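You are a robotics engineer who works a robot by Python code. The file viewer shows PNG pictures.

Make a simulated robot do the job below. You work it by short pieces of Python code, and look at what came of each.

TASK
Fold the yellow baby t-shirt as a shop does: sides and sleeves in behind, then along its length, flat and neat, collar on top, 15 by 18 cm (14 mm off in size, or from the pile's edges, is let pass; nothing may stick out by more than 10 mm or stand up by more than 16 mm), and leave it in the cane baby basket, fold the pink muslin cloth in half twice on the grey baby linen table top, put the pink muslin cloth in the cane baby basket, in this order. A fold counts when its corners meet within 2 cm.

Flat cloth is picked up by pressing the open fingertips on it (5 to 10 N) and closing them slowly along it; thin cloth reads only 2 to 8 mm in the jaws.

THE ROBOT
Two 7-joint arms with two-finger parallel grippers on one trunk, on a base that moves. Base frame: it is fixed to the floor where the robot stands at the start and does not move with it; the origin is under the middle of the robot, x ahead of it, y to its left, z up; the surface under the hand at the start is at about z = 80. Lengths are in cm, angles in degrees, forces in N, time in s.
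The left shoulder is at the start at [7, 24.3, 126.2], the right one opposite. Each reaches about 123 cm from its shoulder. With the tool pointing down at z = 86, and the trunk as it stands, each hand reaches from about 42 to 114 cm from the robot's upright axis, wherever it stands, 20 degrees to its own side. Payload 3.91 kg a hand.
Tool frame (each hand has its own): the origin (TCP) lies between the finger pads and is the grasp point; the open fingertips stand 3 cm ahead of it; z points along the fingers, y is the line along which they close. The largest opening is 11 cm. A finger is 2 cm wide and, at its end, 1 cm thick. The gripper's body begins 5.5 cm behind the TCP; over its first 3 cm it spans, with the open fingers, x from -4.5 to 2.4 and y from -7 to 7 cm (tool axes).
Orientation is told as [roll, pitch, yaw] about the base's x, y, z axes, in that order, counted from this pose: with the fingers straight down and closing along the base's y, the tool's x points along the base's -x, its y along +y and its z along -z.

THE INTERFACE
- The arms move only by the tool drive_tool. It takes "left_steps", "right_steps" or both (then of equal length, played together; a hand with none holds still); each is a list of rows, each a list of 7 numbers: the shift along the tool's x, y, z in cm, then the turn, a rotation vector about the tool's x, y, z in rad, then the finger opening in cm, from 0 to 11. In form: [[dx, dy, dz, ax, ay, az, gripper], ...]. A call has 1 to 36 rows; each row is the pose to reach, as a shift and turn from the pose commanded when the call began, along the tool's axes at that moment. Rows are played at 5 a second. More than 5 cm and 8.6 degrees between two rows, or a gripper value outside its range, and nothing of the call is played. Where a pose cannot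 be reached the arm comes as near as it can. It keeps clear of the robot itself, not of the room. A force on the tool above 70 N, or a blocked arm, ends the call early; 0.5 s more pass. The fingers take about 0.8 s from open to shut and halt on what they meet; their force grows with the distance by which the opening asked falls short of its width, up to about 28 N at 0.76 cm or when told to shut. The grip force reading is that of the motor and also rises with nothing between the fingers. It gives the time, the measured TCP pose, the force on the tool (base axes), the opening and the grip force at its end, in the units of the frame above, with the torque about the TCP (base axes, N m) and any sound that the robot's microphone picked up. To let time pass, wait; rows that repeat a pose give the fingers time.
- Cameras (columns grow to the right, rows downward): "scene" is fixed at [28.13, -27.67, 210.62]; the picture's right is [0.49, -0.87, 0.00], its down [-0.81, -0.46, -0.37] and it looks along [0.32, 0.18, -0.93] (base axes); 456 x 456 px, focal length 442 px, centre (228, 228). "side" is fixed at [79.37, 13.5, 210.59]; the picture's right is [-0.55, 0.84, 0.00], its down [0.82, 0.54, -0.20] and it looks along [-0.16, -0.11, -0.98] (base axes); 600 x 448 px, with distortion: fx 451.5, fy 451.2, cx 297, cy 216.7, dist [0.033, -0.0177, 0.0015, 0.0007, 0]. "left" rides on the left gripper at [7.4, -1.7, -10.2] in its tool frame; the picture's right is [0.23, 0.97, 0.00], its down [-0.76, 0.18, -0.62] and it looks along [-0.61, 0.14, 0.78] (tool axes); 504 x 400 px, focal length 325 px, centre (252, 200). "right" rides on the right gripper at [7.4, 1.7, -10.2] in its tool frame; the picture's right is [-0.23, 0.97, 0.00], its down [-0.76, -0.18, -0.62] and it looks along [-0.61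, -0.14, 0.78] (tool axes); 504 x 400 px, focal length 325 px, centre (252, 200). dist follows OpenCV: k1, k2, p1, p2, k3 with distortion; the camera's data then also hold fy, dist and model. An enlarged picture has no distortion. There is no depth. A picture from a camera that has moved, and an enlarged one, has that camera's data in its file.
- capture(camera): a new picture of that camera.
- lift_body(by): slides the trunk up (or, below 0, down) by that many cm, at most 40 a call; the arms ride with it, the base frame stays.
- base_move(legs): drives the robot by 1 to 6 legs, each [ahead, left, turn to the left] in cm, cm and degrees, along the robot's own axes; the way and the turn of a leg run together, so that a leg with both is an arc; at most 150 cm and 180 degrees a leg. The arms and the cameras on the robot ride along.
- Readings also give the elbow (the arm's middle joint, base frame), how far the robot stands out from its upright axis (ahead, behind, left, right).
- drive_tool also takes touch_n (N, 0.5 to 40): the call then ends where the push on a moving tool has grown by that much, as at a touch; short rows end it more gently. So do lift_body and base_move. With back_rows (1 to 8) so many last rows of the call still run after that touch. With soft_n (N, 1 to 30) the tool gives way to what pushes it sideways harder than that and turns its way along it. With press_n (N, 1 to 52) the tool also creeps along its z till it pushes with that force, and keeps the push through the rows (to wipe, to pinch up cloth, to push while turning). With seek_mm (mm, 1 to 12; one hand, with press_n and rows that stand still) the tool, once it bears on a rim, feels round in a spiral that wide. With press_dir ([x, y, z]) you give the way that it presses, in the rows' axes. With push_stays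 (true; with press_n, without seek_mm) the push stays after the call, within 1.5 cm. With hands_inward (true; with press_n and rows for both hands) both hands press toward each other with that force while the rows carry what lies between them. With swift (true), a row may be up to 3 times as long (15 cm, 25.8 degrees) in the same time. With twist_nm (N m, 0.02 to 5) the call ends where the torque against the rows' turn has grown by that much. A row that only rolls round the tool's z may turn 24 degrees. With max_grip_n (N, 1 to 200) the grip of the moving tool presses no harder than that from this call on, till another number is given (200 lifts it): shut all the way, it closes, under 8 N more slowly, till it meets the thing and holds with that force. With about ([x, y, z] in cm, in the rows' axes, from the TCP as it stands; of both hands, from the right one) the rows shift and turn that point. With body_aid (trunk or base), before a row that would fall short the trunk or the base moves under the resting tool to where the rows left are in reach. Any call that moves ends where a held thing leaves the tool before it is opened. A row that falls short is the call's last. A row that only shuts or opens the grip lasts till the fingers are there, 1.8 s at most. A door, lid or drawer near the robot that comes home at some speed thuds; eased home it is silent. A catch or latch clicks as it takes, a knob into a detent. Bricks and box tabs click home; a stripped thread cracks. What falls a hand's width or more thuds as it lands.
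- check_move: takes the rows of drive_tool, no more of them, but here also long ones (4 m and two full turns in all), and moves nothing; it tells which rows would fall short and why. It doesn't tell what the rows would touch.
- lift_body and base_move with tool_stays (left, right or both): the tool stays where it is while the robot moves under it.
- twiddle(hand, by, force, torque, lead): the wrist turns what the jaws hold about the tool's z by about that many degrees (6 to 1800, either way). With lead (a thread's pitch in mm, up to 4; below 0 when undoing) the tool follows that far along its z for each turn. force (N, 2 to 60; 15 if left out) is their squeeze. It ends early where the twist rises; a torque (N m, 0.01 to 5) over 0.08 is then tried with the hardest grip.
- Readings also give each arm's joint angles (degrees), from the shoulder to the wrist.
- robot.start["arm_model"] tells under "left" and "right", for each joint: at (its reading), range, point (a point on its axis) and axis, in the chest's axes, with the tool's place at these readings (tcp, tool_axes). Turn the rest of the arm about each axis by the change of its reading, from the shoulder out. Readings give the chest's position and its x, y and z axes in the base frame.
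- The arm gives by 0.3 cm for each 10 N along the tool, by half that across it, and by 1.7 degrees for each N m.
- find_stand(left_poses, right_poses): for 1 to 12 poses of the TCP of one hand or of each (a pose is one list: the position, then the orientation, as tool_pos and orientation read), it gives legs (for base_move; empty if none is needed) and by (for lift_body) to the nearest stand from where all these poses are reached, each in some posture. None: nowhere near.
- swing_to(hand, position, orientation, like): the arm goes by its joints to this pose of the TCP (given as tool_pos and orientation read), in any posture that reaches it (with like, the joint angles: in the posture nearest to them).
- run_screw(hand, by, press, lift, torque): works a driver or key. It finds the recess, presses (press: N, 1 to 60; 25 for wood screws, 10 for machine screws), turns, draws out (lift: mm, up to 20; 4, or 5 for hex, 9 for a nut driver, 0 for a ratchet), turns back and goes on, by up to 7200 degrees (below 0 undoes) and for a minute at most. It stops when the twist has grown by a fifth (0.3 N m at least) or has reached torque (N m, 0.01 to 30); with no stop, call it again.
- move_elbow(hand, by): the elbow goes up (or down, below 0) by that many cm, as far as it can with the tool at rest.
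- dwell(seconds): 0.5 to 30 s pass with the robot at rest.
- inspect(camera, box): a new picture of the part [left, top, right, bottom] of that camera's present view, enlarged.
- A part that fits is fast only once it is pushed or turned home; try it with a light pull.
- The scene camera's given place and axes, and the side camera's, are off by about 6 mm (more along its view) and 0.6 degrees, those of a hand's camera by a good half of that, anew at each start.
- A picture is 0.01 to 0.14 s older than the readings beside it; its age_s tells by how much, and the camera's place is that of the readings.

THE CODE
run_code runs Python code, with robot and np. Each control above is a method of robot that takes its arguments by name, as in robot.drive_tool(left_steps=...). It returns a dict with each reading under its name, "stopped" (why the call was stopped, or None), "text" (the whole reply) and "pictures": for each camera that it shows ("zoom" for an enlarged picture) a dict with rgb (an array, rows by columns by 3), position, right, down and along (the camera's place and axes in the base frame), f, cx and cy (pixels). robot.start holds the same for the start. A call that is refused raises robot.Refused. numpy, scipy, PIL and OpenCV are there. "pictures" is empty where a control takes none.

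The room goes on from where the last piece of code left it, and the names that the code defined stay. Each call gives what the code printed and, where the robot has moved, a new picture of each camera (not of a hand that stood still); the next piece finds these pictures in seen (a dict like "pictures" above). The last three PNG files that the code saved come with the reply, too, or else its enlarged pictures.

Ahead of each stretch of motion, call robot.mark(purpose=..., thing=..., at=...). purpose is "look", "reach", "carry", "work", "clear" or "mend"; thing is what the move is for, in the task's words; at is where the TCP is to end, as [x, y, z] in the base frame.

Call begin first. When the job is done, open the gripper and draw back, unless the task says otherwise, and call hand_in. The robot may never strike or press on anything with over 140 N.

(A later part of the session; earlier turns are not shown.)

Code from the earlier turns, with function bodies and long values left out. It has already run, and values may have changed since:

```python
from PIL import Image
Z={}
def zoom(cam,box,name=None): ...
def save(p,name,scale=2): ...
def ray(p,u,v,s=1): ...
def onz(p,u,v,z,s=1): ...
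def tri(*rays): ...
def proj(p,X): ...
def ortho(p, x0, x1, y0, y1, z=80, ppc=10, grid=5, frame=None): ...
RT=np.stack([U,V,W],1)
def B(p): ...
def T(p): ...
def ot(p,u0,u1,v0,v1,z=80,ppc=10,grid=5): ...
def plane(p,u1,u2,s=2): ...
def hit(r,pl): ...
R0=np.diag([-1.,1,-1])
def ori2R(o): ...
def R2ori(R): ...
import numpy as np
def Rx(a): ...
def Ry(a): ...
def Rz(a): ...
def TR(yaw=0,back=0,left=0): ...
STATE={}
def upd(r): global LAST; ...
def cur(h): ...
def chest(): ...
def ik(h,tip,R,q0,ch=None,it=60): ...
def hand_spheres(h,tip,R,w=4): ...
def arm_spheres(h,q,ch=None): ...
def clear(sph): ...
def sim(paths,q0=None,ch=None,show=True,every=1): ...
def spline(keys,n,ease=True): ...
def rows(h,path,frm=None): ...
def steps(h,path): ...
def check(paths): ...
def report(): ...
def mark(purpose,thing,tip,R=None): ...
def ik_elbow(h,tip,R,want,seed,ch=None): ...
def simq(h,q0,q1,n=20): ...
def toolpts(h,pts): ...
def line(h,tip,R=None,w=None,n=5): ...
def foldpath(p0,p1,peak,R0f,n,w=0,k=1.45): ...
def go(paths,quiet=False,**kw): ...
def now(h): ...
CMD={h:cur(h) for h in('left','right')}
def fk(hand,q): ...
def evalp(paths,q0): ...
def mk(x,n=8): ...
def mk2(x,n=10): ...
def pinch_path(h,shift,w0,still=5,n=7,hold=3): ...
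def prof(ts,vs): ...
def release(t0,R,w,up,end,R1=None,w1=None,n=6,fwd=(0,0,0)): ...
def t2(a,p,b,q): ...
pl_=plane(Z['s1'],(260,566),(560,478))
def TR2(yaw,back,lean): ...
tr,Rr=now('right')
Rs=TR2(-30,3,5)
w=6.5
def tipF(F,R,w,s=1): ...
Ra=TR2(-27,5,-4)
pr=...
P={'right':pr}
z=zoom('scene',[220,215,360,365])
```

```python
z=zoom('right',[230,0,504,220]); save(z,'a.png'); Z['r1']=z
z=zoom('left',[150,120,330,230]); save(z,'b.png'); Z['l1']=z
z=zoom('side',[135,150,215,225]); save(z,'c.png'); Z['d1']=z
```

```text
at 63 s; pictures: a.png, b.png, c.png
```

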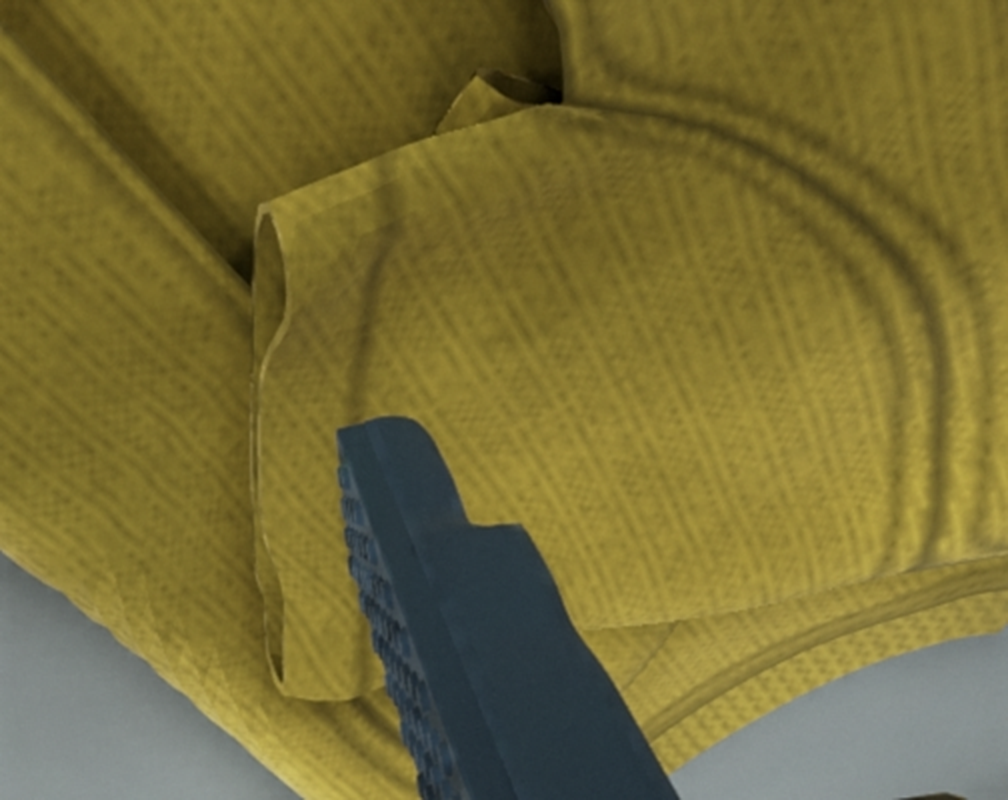

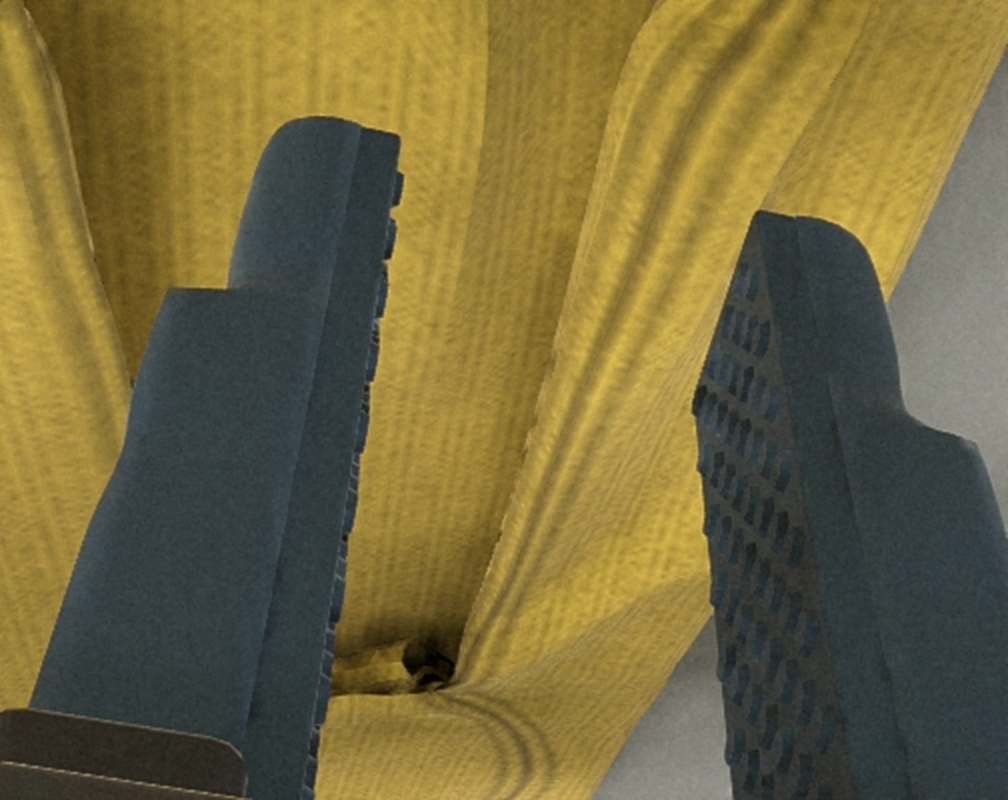

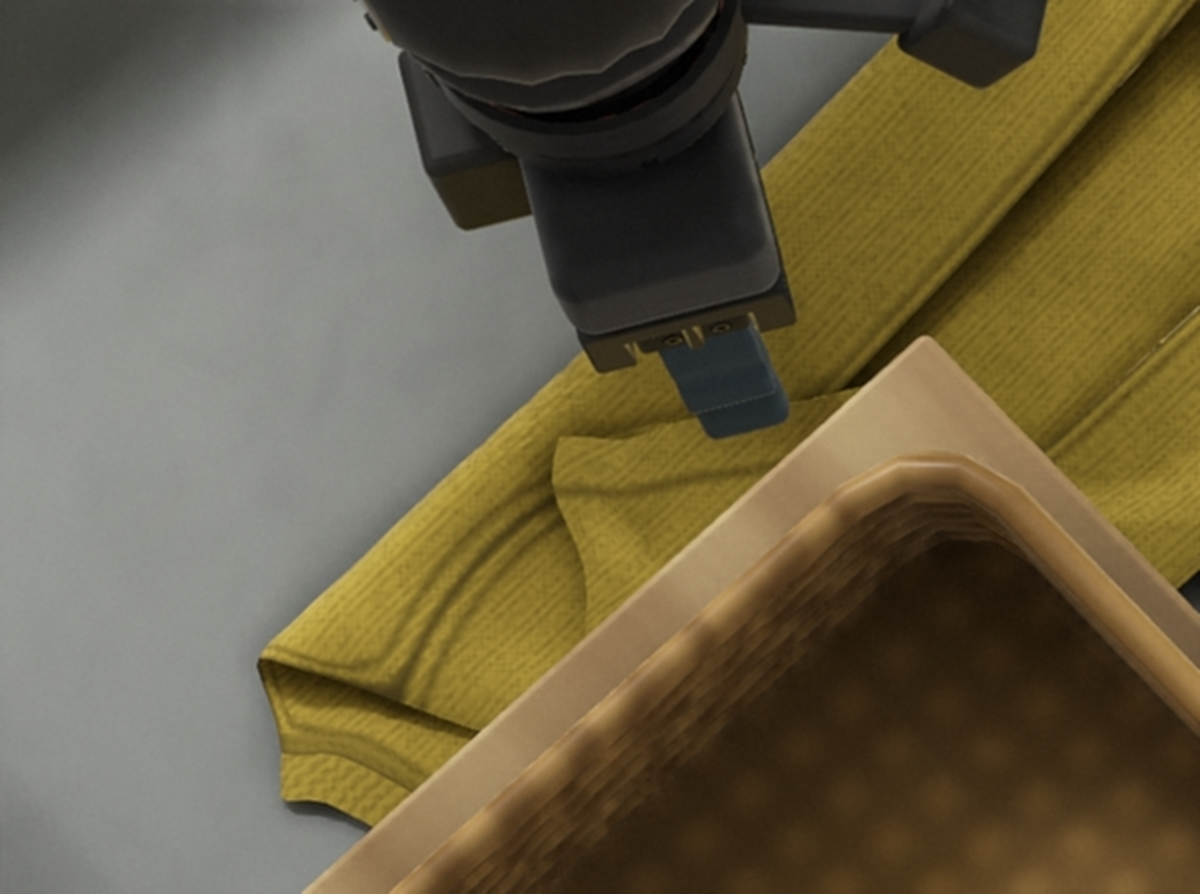

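```python
def TF(splay,lean=0,yaw=-90): return Ry(lean)@TR(yaw,splay,0)
def chain(segs,q0=None):
    q=q0
    for nm,Pp in segs:
        print('--',nm); q=sim(Pp,q0=q)
    return q
def thin(segs,k=2):
    return {h:[x for nm,Pp in segs for x in Pp[h][k-1::k]] for h in segs[0][1]}
tl,Rl=now('left'); tr,Rr=now('right')
SL,SR=10,-23
pl=spline([(0,tl,Rl,2.8),(0.5,[54,-9.5,85.3],TR(-45,14,5),3.3),(1,[54.2,-9.6,84],TF(SL),3.6)],18)
pr=spline([(0,tr,Rr,6.5),(0.55,[61,-23,86.0],TR(-65,-13,-3),4.3),(1,[54.4,-21.7,84],TF(SR),3.6)],18)
PA={'left':pl,'right':pr}
def both(f): return {'left':f(-9.6,SL),'right':f(-21.7,SR)}
PD=both(lambda v,s: spline([(0,[56,v,80.8],TF(s),0),(1,[35,v-0.5,82.5],TF(s,-20),0)],10))
PF=both(lambda v,s: foldpath([35,v-0.5,82.5],[61.7,v,82],11.5,lambda t:TF(s+(8*t if s>0 else 0),-20+45*t),16))
chain([('approach',PA),('drag',PD),('fold',PF)])
check(thin([('approach',PA),('drag',PD),('fold',PF)]))
```

```text
-- approach
{'left arm wallL': (0.7, 15), 'arms': (3.7, 17)}
 elbows {'left': array([ 25.89,  35.3 , 101.46]), 'right': array([ 42.2 , -75.84, 121.04])} 
 q {'left': array([ 21.,  34., -53., 115.,  42., -90., -32.]), 'right': array([  57.,   44.,  -99.,  115., -121.,   50.,  -14.])}
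-- drag
{'left arm wallL': (-4.7, 9), 'right arm cabstuff': (5.4, 6), 'arms': (3.7, 0), 'right ik': (np.float64(-1.3), 9)}
 elbows {'left': array([ 10.39,  40.72, 101.47]), 'right': array([-15.44, -55.74,  97.34])} 
 q {'left': array([  2.,  41., -64., 134.,   3., -80., -20.]), 'right': array([ -30.,   17.,  -23.,  133., -164.,   72.,  -67.])}
-- fold
{'left arm shelf': (1.8, 13), 'left arm rimF': (4.6, 13), 'left arm rimR': (4.7, 13), 'left arm wallL': (-4.7, 0), 'left hand shelf': (-0.8, 12), 'left hand rimF': (1.9, 12), 'left hand rimR': (1.9, 12), 'right ik': (np.float64(-0.6), 0), 'right arm cab': (-1.8, 15), 'right arm cabstuff': (-3.8, 15), 'right hand table': (5.7, 15), 'arms': (3.8, 0)}
 elbows {'left': array([ 32.04,  29.2 , 101.02]), 'right': array([ 25.58, -52.03,  94.2 ])} 
 q {'left': array([ 27.,  26., -47.,  93.,  67., -98., -41.]), 'right': array([  16.,   14.,  -27.,   93., -127.,  109.,  -48.])}
{'left': (np.float64(6.6), np.float64(12.9)), 'right': (np.float64(6.6), np.float64(10.1))} right hand would fall short: row 14 (row 14: joint 5 at its end (1 is at the shoulder); short by 2.7 cm and 2.0 degrees; another posture of the arm reaches the last pose; with body_aid the robot looks for a place from which the rows are in reach)
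at 63 s; pictures: scene, side
```

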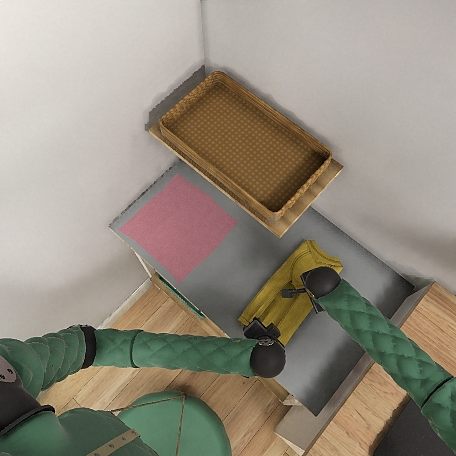

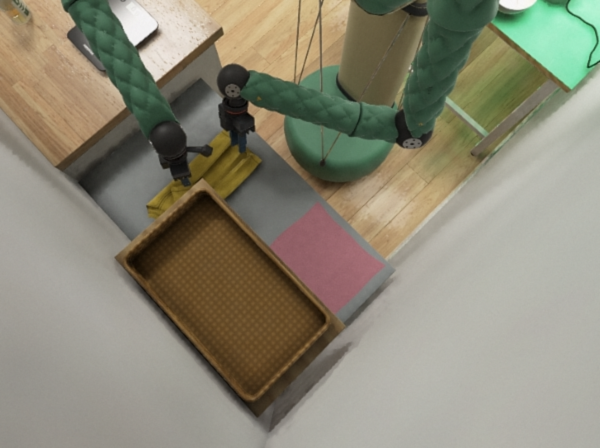

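```python
SL,SR=8,-25
def both(f): return {'left':f(-9.6,SL),'right':f(-21.7,SR)}
def plan(dv,dz=0):
    ch=(chest()[0]+[0,dv,dz],chest()[1]); o=np.array([0,dv,dz])
    pl=spline([(0,tl+o,Rl,2.8),(0.5,[54,-11.5,85.3],TR(-45,12,5),3.3),(1,[54.2,-9.6,84],TF(SL),3.6)],18)
    pr=spline([(0,tr+o,Rr,6.5),(0.55,[61,-25,86.0],TR(-65,-13,-3),4.3),(1,[54.4,-21.7,84],TF(SR),3.6)],18)
    PA={'left':pl,'right':pr}
    PD=both(lambda v,s: spline([(0,[56,v,80.8],TF(s),0),(1,[35,v-0.5,82.5],TF(s,0),0)],10))
    PF=both(lambda v,s: foldpath([35,v-0.5,82.5],[61.7,v,82],11.5,lambda t:TF(s,25*t**3),16))
    q=None
    for nm,Pp in [('approach',PA),('drag',PD),('fold',PF)]:
        print('--',nm); q=sim(Pp,q0=q,ch=ch)
plan(0); print('=========='); plan(-8)
```

```text
-- approach
{'left arm wallL': (1.4, 17), 'arms': (3.7, 17)}
 elbows {'left': array([ 26.01,  34.57, 101.04]), 'right': array([ 41.71, -76.31, 121.02])} 
 q {'left': array([ 21.,  33., -53., 115.,  41., -92., -32.]), 'right': array([  57.,   45.,  -99.,  115., -120.,   48.,  -15.])}
-- drag
{'left arm wallL': (-2.6, 9), 'arms': (3.6, 0)}
 elbows {'left': array([ 14.77,  38.59, 100.41]), 'right': array([ 33.48, -79.61, 116.13])} 
 q {'left': array([  7.,  38., -60., 130.,  28., -91., -22.]), 'right': array([  44.,   49., -102.,  130., -145.,   53.,    1.])}
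-- fold
{'left arm shelf': (1.4, 13), 'left arm rimF': (4.1, 13), 'left arm rimR': (4.1, 13), 'left arm wallL': (-2.5, 0), 'left hand shelf': (-1.1, 13), 'left hand rimF': (2.7, 13), 'left hand rimR': (2.7, 13), 'right hand table': (5.5, 15), 'arms': (3.6, 0)}
 elbows {'left': array([ 33.89,  27.16, 101.13]), 'right': array([ 46.08, -70.32, 119.57])} 
 q {'left': array([  29.,   24.,  -49.,   92.,   61., -105.,  -39.]), 'right': array([ 58.,  37., -94.,  93., -81.,  61., -38.])}
==========
-- approach
{'left arm wallL': (3.5, 17), 'arms': (3.7, 17)}
 elbows {'left': array([ 22.85,  32.46, 104.02]), 'right': array([ 45.04, -78.16, 117.84])} 
 q {'left': array([ 18.,  41., -49., 117.,  44., -89., -36.]), 'right': array([  55.,   37.,  -97.,  112., -123.,   52.,  -10.])}
-- drag
{'left arm wallL': (-1.1, 9), 'right arm cabstuff': (4.6, 9), 'arms': (3.6, 0)}
 elbows {'left': array([ 11.49,  37.15, 105.43]), 'right': array([ 37.45, -80.62, 111.69])} 
 q {'left': array([  3.,  47., -54., 132.,  32., -85., -26.]), 'right': array([  43.,   40., -101.,  127., -147.,   58.,    6.])}
-- fold
{'left arm shelf': (1.4, 13), 'left arm rimF': (4.2, 13), 'left arm rimR': (4.2, 13), 'left arm wallL': (-1.2, 0), 'left hand shelf': (-1.1, 13), 'left hand rimF': (2.7, 13), 'left hand rimR': (2.7, 13), 'right arm cabstuff': (5.6, 0), 'right hand table': (5.5, 15), 'arms': (3.6, 0)}
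 elbows {'left': array([ 32.08,  25.03, 103.2 ]), 'right': array([ 48.02, -72.68, 116.78])} 
 q {'left': array([  28.,   31.,  -48.,   94.,   64., -104.,  -43.]), 'right': array([ 56.,  30., -92.,  90., -85.,  62., -33.])}
at 63 s; pictures: none, as the robot has not moved
```

```python
def plan(SL,SR,dv,lean,want,show=True):
    ql,e,err=ik_elbow('left',[54.2,-9.6,84],TF(SL),np.array(want),[10,10,-40,112,15,-110,-45]); print('left start',ql.round(0),e,round(err,2))
    qr=np.array([57,45,-99,115,-120,48,-15.])
    b=lambda f:{'left':f(-9.6,SL),'right':f(-21.7,SR)}
    PD=b(lambda v,s: spline([(0,[56,v,80.8],TF(s),0),(1,[35,v+dv,82.5],TF(s,0),0)],10))
    PF=b(lambda v,s: foldpath([35,v+dv,82.5],[61.7,v+dv+.5,82],11.5,lambda t:TF(s,lean*t**4),16))
    q={'left':ql,'right':qr}
    for nm,Pp in [('drag',PD),('fold',PF)]:
        print('--',nm); q=sim(Pp,q0=q)
    return ql
for a in [(8,-25,-2.5,15,[15,15,90]),(4,-27,-2.5,20,[15,15,90]),(8,-25,-0.5,0,[15,15,90])]:
    print('=====',a); ql=plan(*a)
simq('left',STATE['left_joint angles'],ql)
```

```text
===== (8, -25, -2.5, 15, [15, 15, 90])
left start [   2.   11.  -25.  115.   19. -107.  -58.] [12.15 16.16 90.85] 0.0
-- drag
{'right hand cab': (5.9, 9), 'arms': (3.6, 0)}
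 elbows {'left': array([-4.79, 19.02, 92.63]), 'right': array([ 32.55, -81.16, 117.5 ])} 
 q {'left': array([ -17.,   15.,  -32.,  130.,   10., -103.,  -53.]), 'right': array([  44.,   52., -102.,  130., -145.,   51.,   -0.])}
-- fold
{'left arm shelf': (3.9, 14), 'left hand shelf': (1.1, 14), 'left hand rimF': (5.0, 13), 'left hand rimR': (5.0, 13), 'arms': (3.6, 0)}
 elbows {'left': array([26.13, 18.58, 94.49]), 'right': array([ 44.72, -73.23, 121.15])} 
 q {'left': array([  17.,   14.,  -33.,   97.,   38., -111.,  -49.]), 'right': array([ 59.,  40., -96.,  98., -90.,  54., -36.])}
===== (4, -27, -2.5, 20, [15, 15, 90])
left start [   2.   11.  -27.  115.   15. -110.  -58.] [12.89 15.87 90.88] 0.0
-- drag
{'right arm cabstuff': (5.7, 7), 'right hand cab': (5.3, 9), 'arms': (3.0, 0)}
 elbows {'left': array([-3.7 , 18.79, 92.33]), 'right': array([ 31.77, -81.68, 117.56])} 
 q {'left': array([ -15.,   14.,  -34.,  129.,    6., -106.,  -52.]), 'right': array([  43.,   52., -102.,  130., -144.,   48.,   -2.])}
-- fold
{'left arm shelf': (2.6, 14), 'left hand shelf': (1.3, 13), 'left hand rimF': (5.2, 13), 'left hand rimR': (5.2, 13), 'right hand table': (5.9, 15), 'right hand cab': (5.3, 15), 'arms': (3.0, 0)}
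 elbows {'left': array([30.  , 20.48, 96.61]), 'right': array([ 44.75, -72.86, 120.7 ])} 
 q {'left': array([  22.,   16.,  -40.,   94.,   44., -113.,  -44.]), 'right': array([ 58.,  40., -95.,  96., -84.,  56., -39.])}
===== (8, -25, -0.5, 0, [15, 15, 90])
left start [   2.   11.  -25.  115.   19. -107.  -58.] [12.15 16.16 90.85] 0.0
-- drag
{'arms': (3.6, 0)}
 elbows {'left': array([-5.35, 20.39, 93.1 ]), 'right': array([ 33.62, -79.59, 116.23])} 
 q {'left': array([ -17.,   16.,  -30.,  130.,   11., -103.,  -54.]), 'right': array([  44.,   49., -102.,  130., -145.,   52.,    1.])}
-- fold
{'left hand shelf': (4.1, 14), 'arms': (3.6, 0)}
 elbows {'left': array([21.47, 21.54, 93.72]), 'right': array([ 43.84, -73.85, 120.65])} 
 q {'left': array([  12.,   17.,  -33.,  105.,   28., -101.,  -52.]), 'right': array([  58.,   41.,  -97.,  105., -112.,   47.,  -24.])}
{'shelf': 10.8, 'rimF': 13.1, 'rimR': 13.1, 'table': 9.6} dev 0.8
[[ 54.58 -14.38  84.98]
 [ 54.67 -13.62  84.45]
 [ 54.68 -12.89  84.06]
 [ 54.63 -12.16  83.8 ]
 [ 54.54 -11.42  83.68]
 [ 54.41 -10.66  83.72]
 [ 54.26  -9.87  83.9 ]]
at 63 s; pictures: none, as the robot has not moved
```

```python
def swing(h,tip,R,like):
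    r=upd(robot.swing_to(hand=h,position=[float(x) for x in B(np.array(tip)-3*R[:,2])],orientation=[float(x) for x in R2ori(RT@R)],like=[float(x) for x in like]))
    t,Rc=cur(h); CMD[h]=(np.array(tip,float),R) if np.linalg.norm(t-tip)<0.3 else (t,Rc); return r
SL,SR=8,-25
mark('reach','yellow baby t-shirt',[54.2,-9.6,84],TF(SL))
swing('left',np.array([54.2,-9.6,84]),TF(SL),ql); report()
tr,Rr=now('right')
pr=spline([(0,tr,Rr,6.5),(0.55,[61,-23,85.5],TR(-65,-14,-3),4.3),(1,[54.4,-21.5,84],TF(SR),3.6)],15)
P={'right':pr}; sim(P); check(P)
```

```text
t 66.1 stopped None
  left tip [54.17 -9.57 83.97] z [-0.   -0.14 -0.99] y [ 1.    0.   -0.01] F [0.47 0.21 1.6 ] w 2.81 gf 0.1 elbow [12.27 17.75 91.2 ] q [1.9, 12.7, -26.5, 116.1, 20.1, -107.1, -56.0]
  right tip [ 71.49 -19.86  84.15] z [ 0.1   0.02 -0.99] y [0.45 0.89 0.07] F [ 0.14 -0.17  0.1 ] w 6.44 gf 0.1 elbow [ 54.32 -63.11 128.5 ] q [73.0, 27.9, -109.6, 96.9, -116.7, 62.7, -73.7]
  chest [  1.39 -16.92 144.12] {}
{'arms': (3.5, 0)}
 elbows {'left': array([12.49, 17.78, 91.15]), 'right': array([ 41.71, -76.13, 120.93])} 
 q {'left': array([   2.,   13.,  -26.,  116.,   20., -107.,  -56.]), 'right': array([  56.,   44.,  -99.,  115., -120.,   48.,  -15.])}
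{'right': (np.float64(1.5), np.float64(6.1))} every row is in reach
at 66 s; pictures: scene, left, side
```

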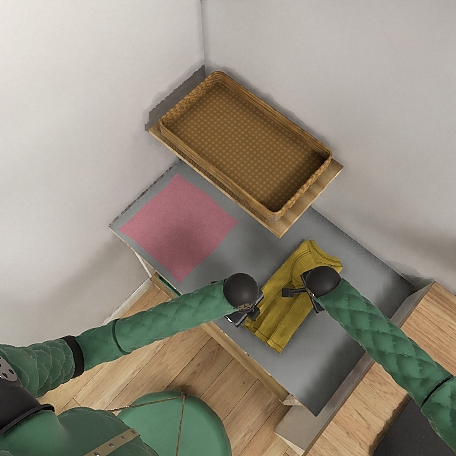

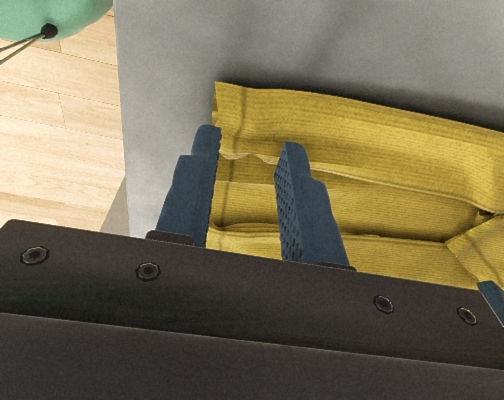

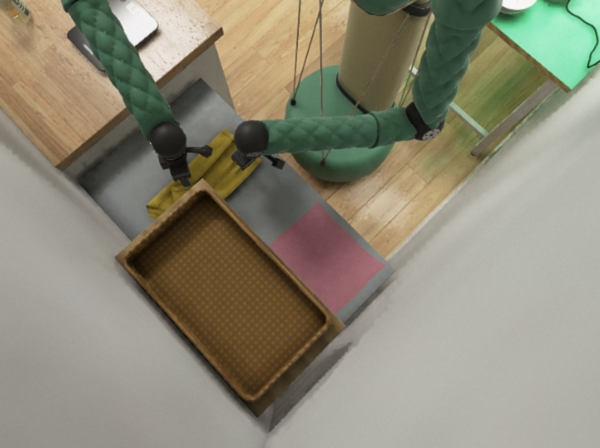

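```python
z=zoom('scene',[235,300,305,360]); Image.fromarray(ot(z,48,62,-27,-5,ppc=45,z=80.5,grid=1)).save('a.png')
mark('reach','yellow baby t-shirt',pr[-1][0],pr[-1][1])
go(P)
pl_=robot.capture(camera='left')['pictures']['left']; pr_=robot.capture(camera='right')['pictures']['right']
Image.fromarray(np.hstack([ot(pl_,48,62,-16,-4,ppc=45,z=80.5,grid=1),ot(pr_,48,62,-27,-15,ppc=45,z=80.5,grid=1)])).save('b.png')
z=zoom('scene',[265,225,365,325]); Image.fromarray(ot(z,62,92,-30,0,ppc=30,z=80.4,grid=2)).save('c.png')
```

```text
t 70.0 stopped None
  left tip [54.19 -9.65 83.99] z [-0.   -0.14 -0.99] y [ 1.    0.   -0.01] F [0.96 0.31 1.8 ] w 2.81 gf 0.0 elbow [12.3  17.65 91.3 ] q [2.0, 12.7, -26.5, 115.8, 20.2, -107.0, -56.1]
  right tip [ 54.33 -21.55  83.9 ] z [-0.    0.43 -0.9 ] y [1. 0. 0.] F [-0.25 -0.26  0.2 ] w 3.64 gf 0.1 elbow [ 41.35 -76.3  121.  ] q [56.3, 44.6, -98.7, 115.2, -120.8, 48.4, -14.7]
  chest [  1.23 -17.05 144.23] {}
at 70 s; pictures: scene, right, side, a.png, b.png, c.png
```

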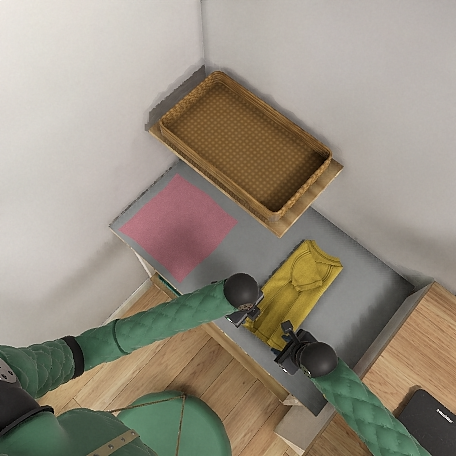

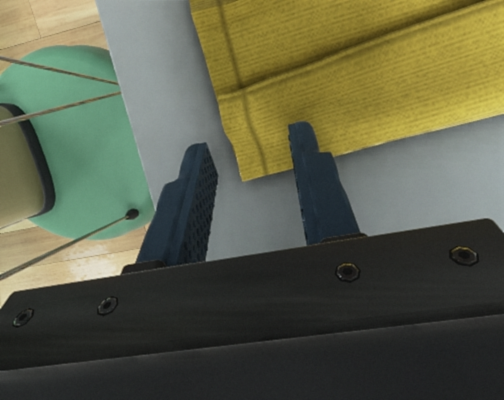

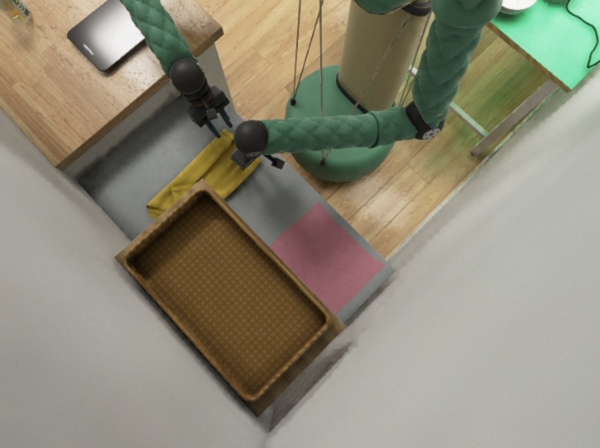

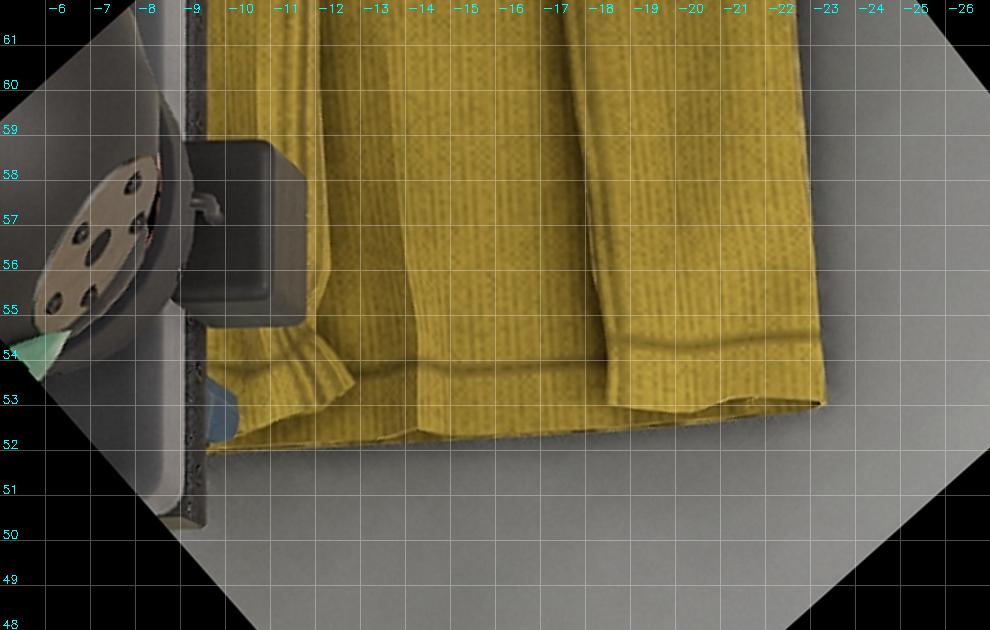

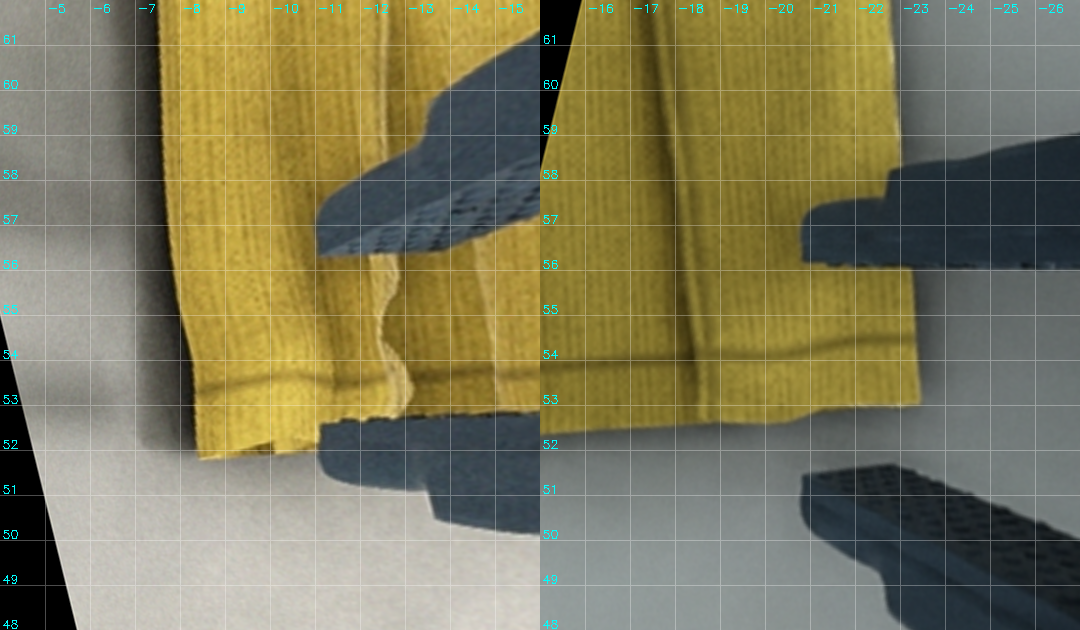

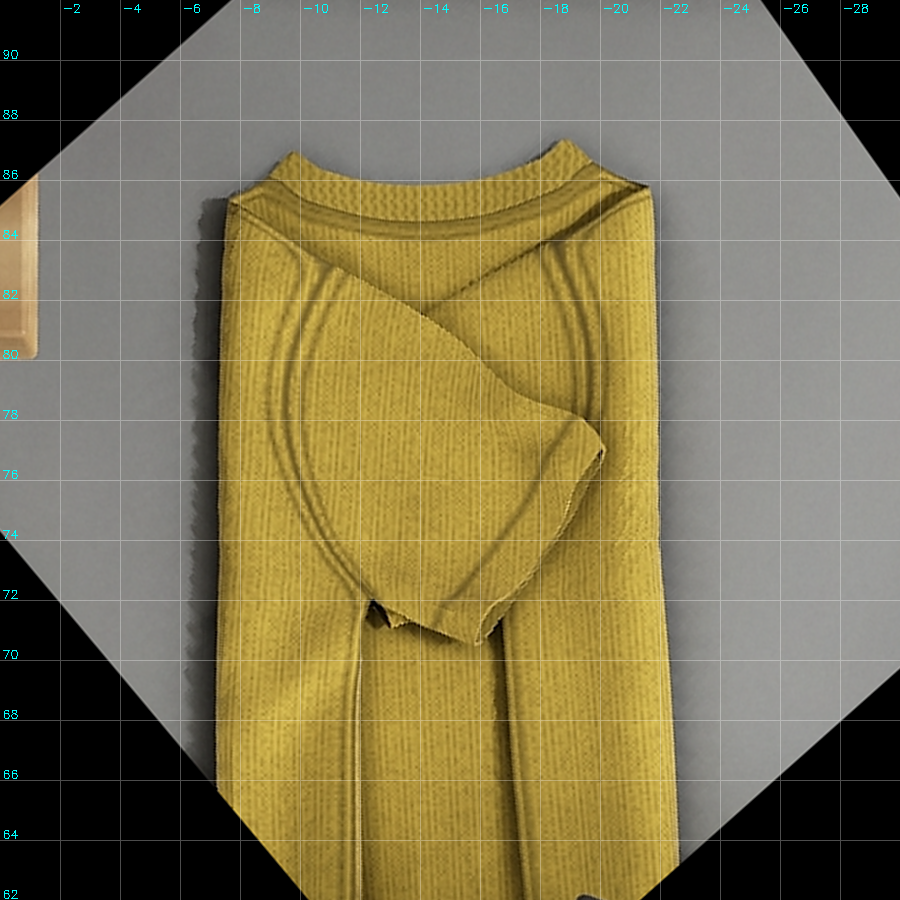

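```python
mark('reach','yellow baby t-shirt',[55.3,-21.5,80.8],TF(SR))
WG={'left':2.8,'right':3.6}
go({'left':line('left',[54.3,-9.65,81.1],w=3.6,n=4),'right':line('right',[55.3,-21.55,81.4],n=4)},quiet=True)
go({'left':pinch_path('left',[1.55,0,0],3.6,n=8),'right':pinch_path('right',[1.55,0,0],3.6,n=8)},press_n=7)
z=zoom('left',[150,50,370,220]); save(z,'a.png')
z=zoom('right',[140,50,360,220]); save(z,'b.png')
```

```text
t 74.7 stopped None
  left tip [55.86 -9.82 80.54] z [-0.   -0.14 -0.99] y [ 1.    0.   -0.01] F [-0.86  0.63  7.7 ] w 0.43 gf 27.8 elbow [12.99 17.29 91.2 ] q [2.7, 12.3, -26.7, 111.0, 19.9, -103.2, -57.5]
  right tip [ 56.75 -21.14  80.74] z [-0.01  0.43 -0.9 ] y [ 1.    0.01 -0.  ] F [-1.51 -0.13  8.  ] w 0.65 gf 11.3 elbow [ 42.32 -74.65 120.  ] q [56.1, 42.3, -99.4, 109.5, -118.1, 45.8, -18.7]
  chest [  1.09 -17.04 144.12] {}
at 75 s; pictures: scene, right, left, side, a.png, b.png
```

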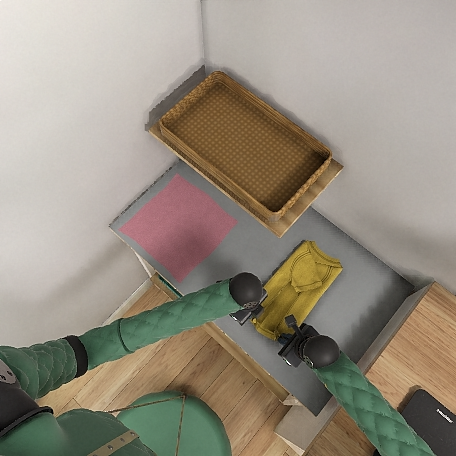

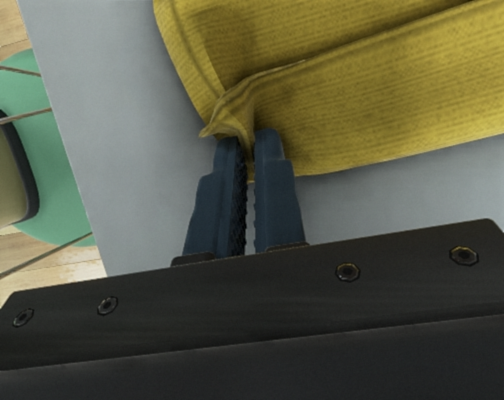

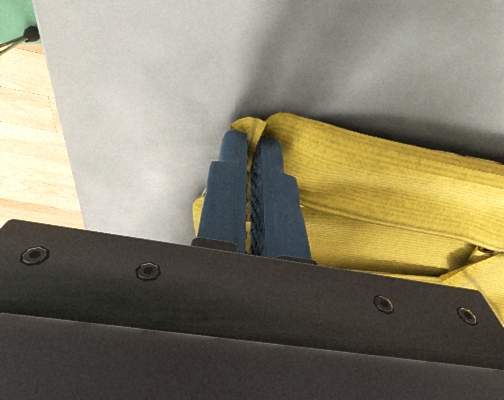

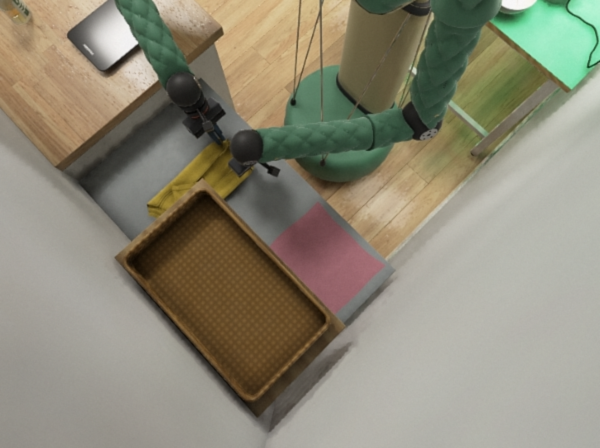

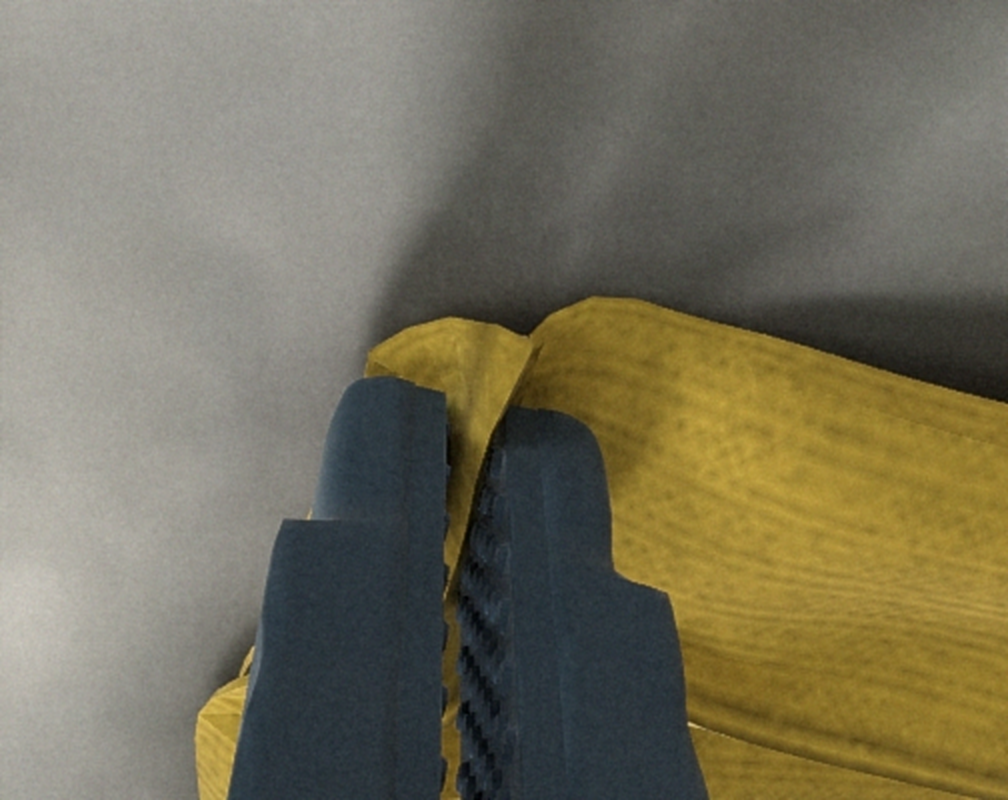

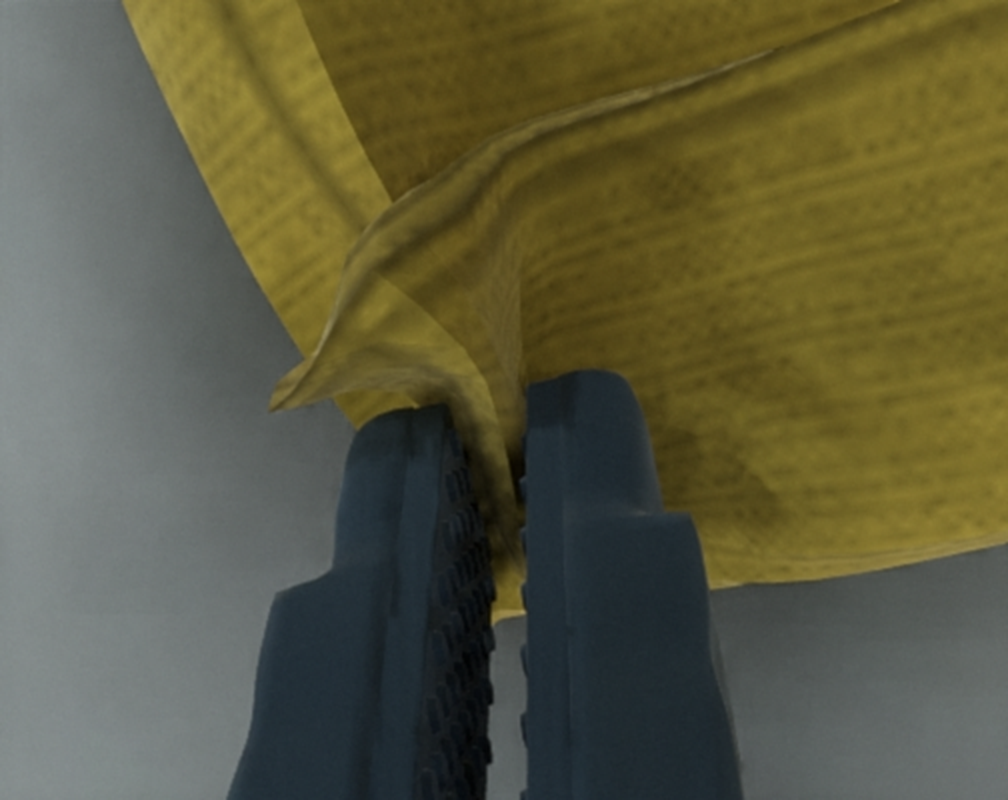

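```python
tl,Rl=now('left'); tr,Rr=now('right')
d=np.array([-21,-1.7,0])
def dragp(t0,R): return spline([(0,t0,R,0),(0.12,t0+d*0.04+[0,0,1.0],R,0),(1,t0+d+[0,0,1.5],R,0)],16)
P={'left':dragp(tl,Rl),'right':dragp(tr,Rr)}
sim(P); check(P)
mark('work','yellow baby t-shirt',P['right'][-1][0],Rr)
go(P)
z=zoom('scene',[205,265,335,395]); Image.fromarray(ot(z,30,72,-34,0,ppc=24,z=80.4,grid=2)).save('c.png')
```

```text
{'arms': (3.1, 0)}
 elbows {'left': array([-4.18, 20.98, 92.96]), 'right': array([ 33.39, -79.89, 116.73])} 
 q {'left': array([ -16.,   17.,  -33.,  129.,   11., -102.,  -51.]), 'right': array([  44.,   50., -102.,  129., -144.,   51.,   -0.])}
{'left': (np.float64(2.0), np.float64(0.4)), 'right': (np.float64(2.0), np.float64(0.7))} every row is in reach
t 78.5 stopped None
  left tip [ 34.88 -11.51  81.91] z [-0.   -0.14 -0.99] y [ 1. -0. -0.] F [0.66 0.25 1.5 ] w 0.43 gf 27.8 elbow [-4.21 21.5  93.1 ] q [-15.9, 17.2, -33.2, 129.5, 11.7, -101.7, -50.6]
  right tip [ 35.8  -22.95  82.02] z [-0.    0.43 -0.9 ] y [ 1.  0. -0.] F [ 0.16 -0.27 -0.1 ] w 0.61 gf 10.2 elbow [ 33.16 -80.05 116.7 ] q [44.2, 49.9, -101.8, 129.3, -144.0, 51.3, -0.5]
  chest [  0.86 -17.07 144.14] {}
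at 79 s; pictures: scene, right, left, side, c.png
```

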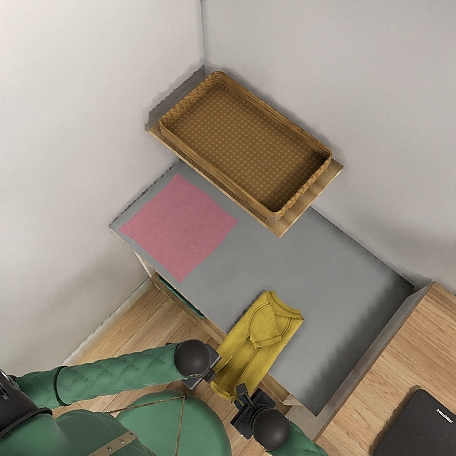

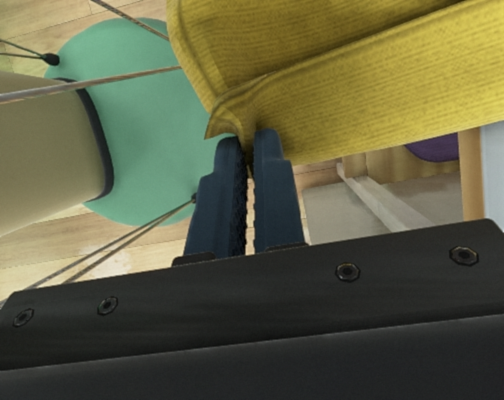

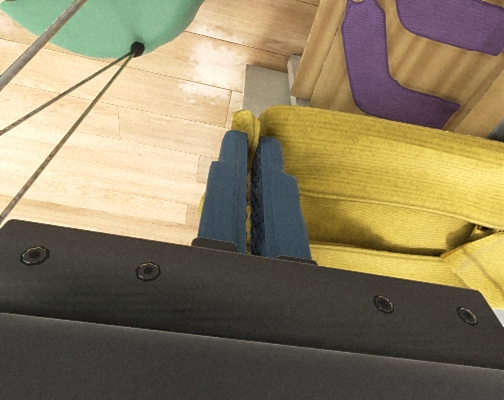

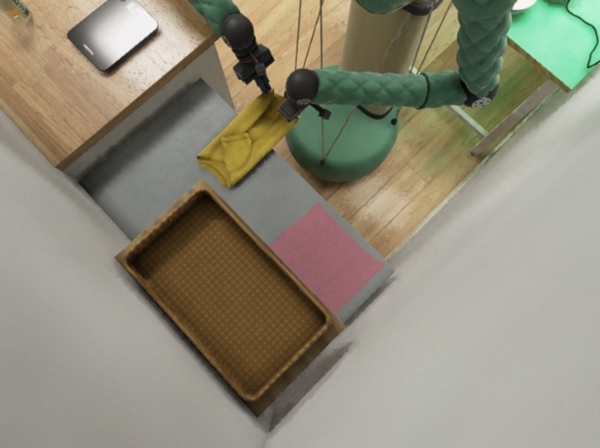

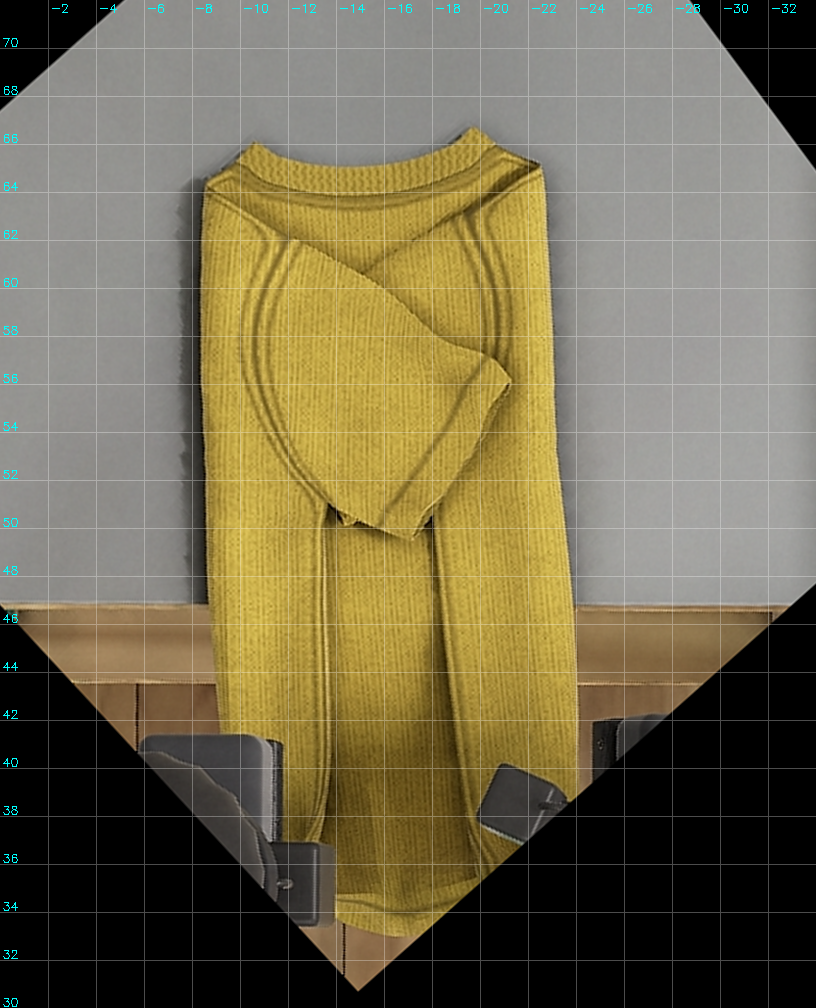

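```python
tl,Rl=now('left'); tr,Rr=now('right')
pl=foldpath(tl,[60.4,-9.65,82.1],10.8,lambda t:TF(SL,10*t**4),22)
pr=foldpath(tr,[61.1,-21.1,82.3],10.8,lambda t:TF(SR,10*t**4),22)
P={'left':pl,'right':pr}
sim(P); check(P)
mark('work','yellow baby t-shirt',pr[-1][0],pr[-1][1])
go(P)
z=zoom('scene',[215,270,325,380]); Image.fromarray(ot(z,42,72,-32,0,ppc=30,z=80.8,grid=2)).save('c.png')
z=zoom('side',[180,95,290,200]); Image.fromarray(ot(z,42,72,-32,0,ppc=30,z=80.8,grid=2)).save('b.png')
```

```text
{'left hand shelf': (2.4, 20), 'left hand rimF': (5.7, 20), 'left hand rimR': (5.7, 20), 'arms': (3.1, 0)}
 elbows {'left': array([22.31, 18.97, 93.53]), 'right': array([ 44.57, -72.35, 120.54])} 
 q {'left': array([  13.,   14.,  -30.,  102.,   32., -109.,  -53.]), 'right': array([ 58.,  39., -96., 101., -98.,  52., -30.])}
{'left': (np.float64(2.3), np.float64(1.1)), 'right': (np.float64(2.3), np.float64(1.1))} every row is in reach
t 84.4 stopped None
  left tip [60.34 -9.59 82.16] z [-0.17 -0.14 -0.97] y [ 0.98  0.   -0.18] F [1.11 0.55 1.6 ] w 0.43 gf 28.3 elbow [27.49 28.16 98.4 ] q [21.0, 25.2, -44.3, 103.5, 45.7, -100.6, -40.5]
  right tip [ 61.17 -21.15  82.38] z [-0.16  0.42 -0.89] y [ 0.98  0.   -0.18] F [ 0.02 -0.1   1.3 ] w 0.5 gf 28.1 elbow [ 44.48 -72.85 120.8 ] q [58.2, 39.9, -96.0, 102.4, -99.2, 52.0, -29.3]
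  chest [  1.45 -16.95 144.14] {}
at 84 s; pictures: scene, right, left, side, c.png, b.png
```

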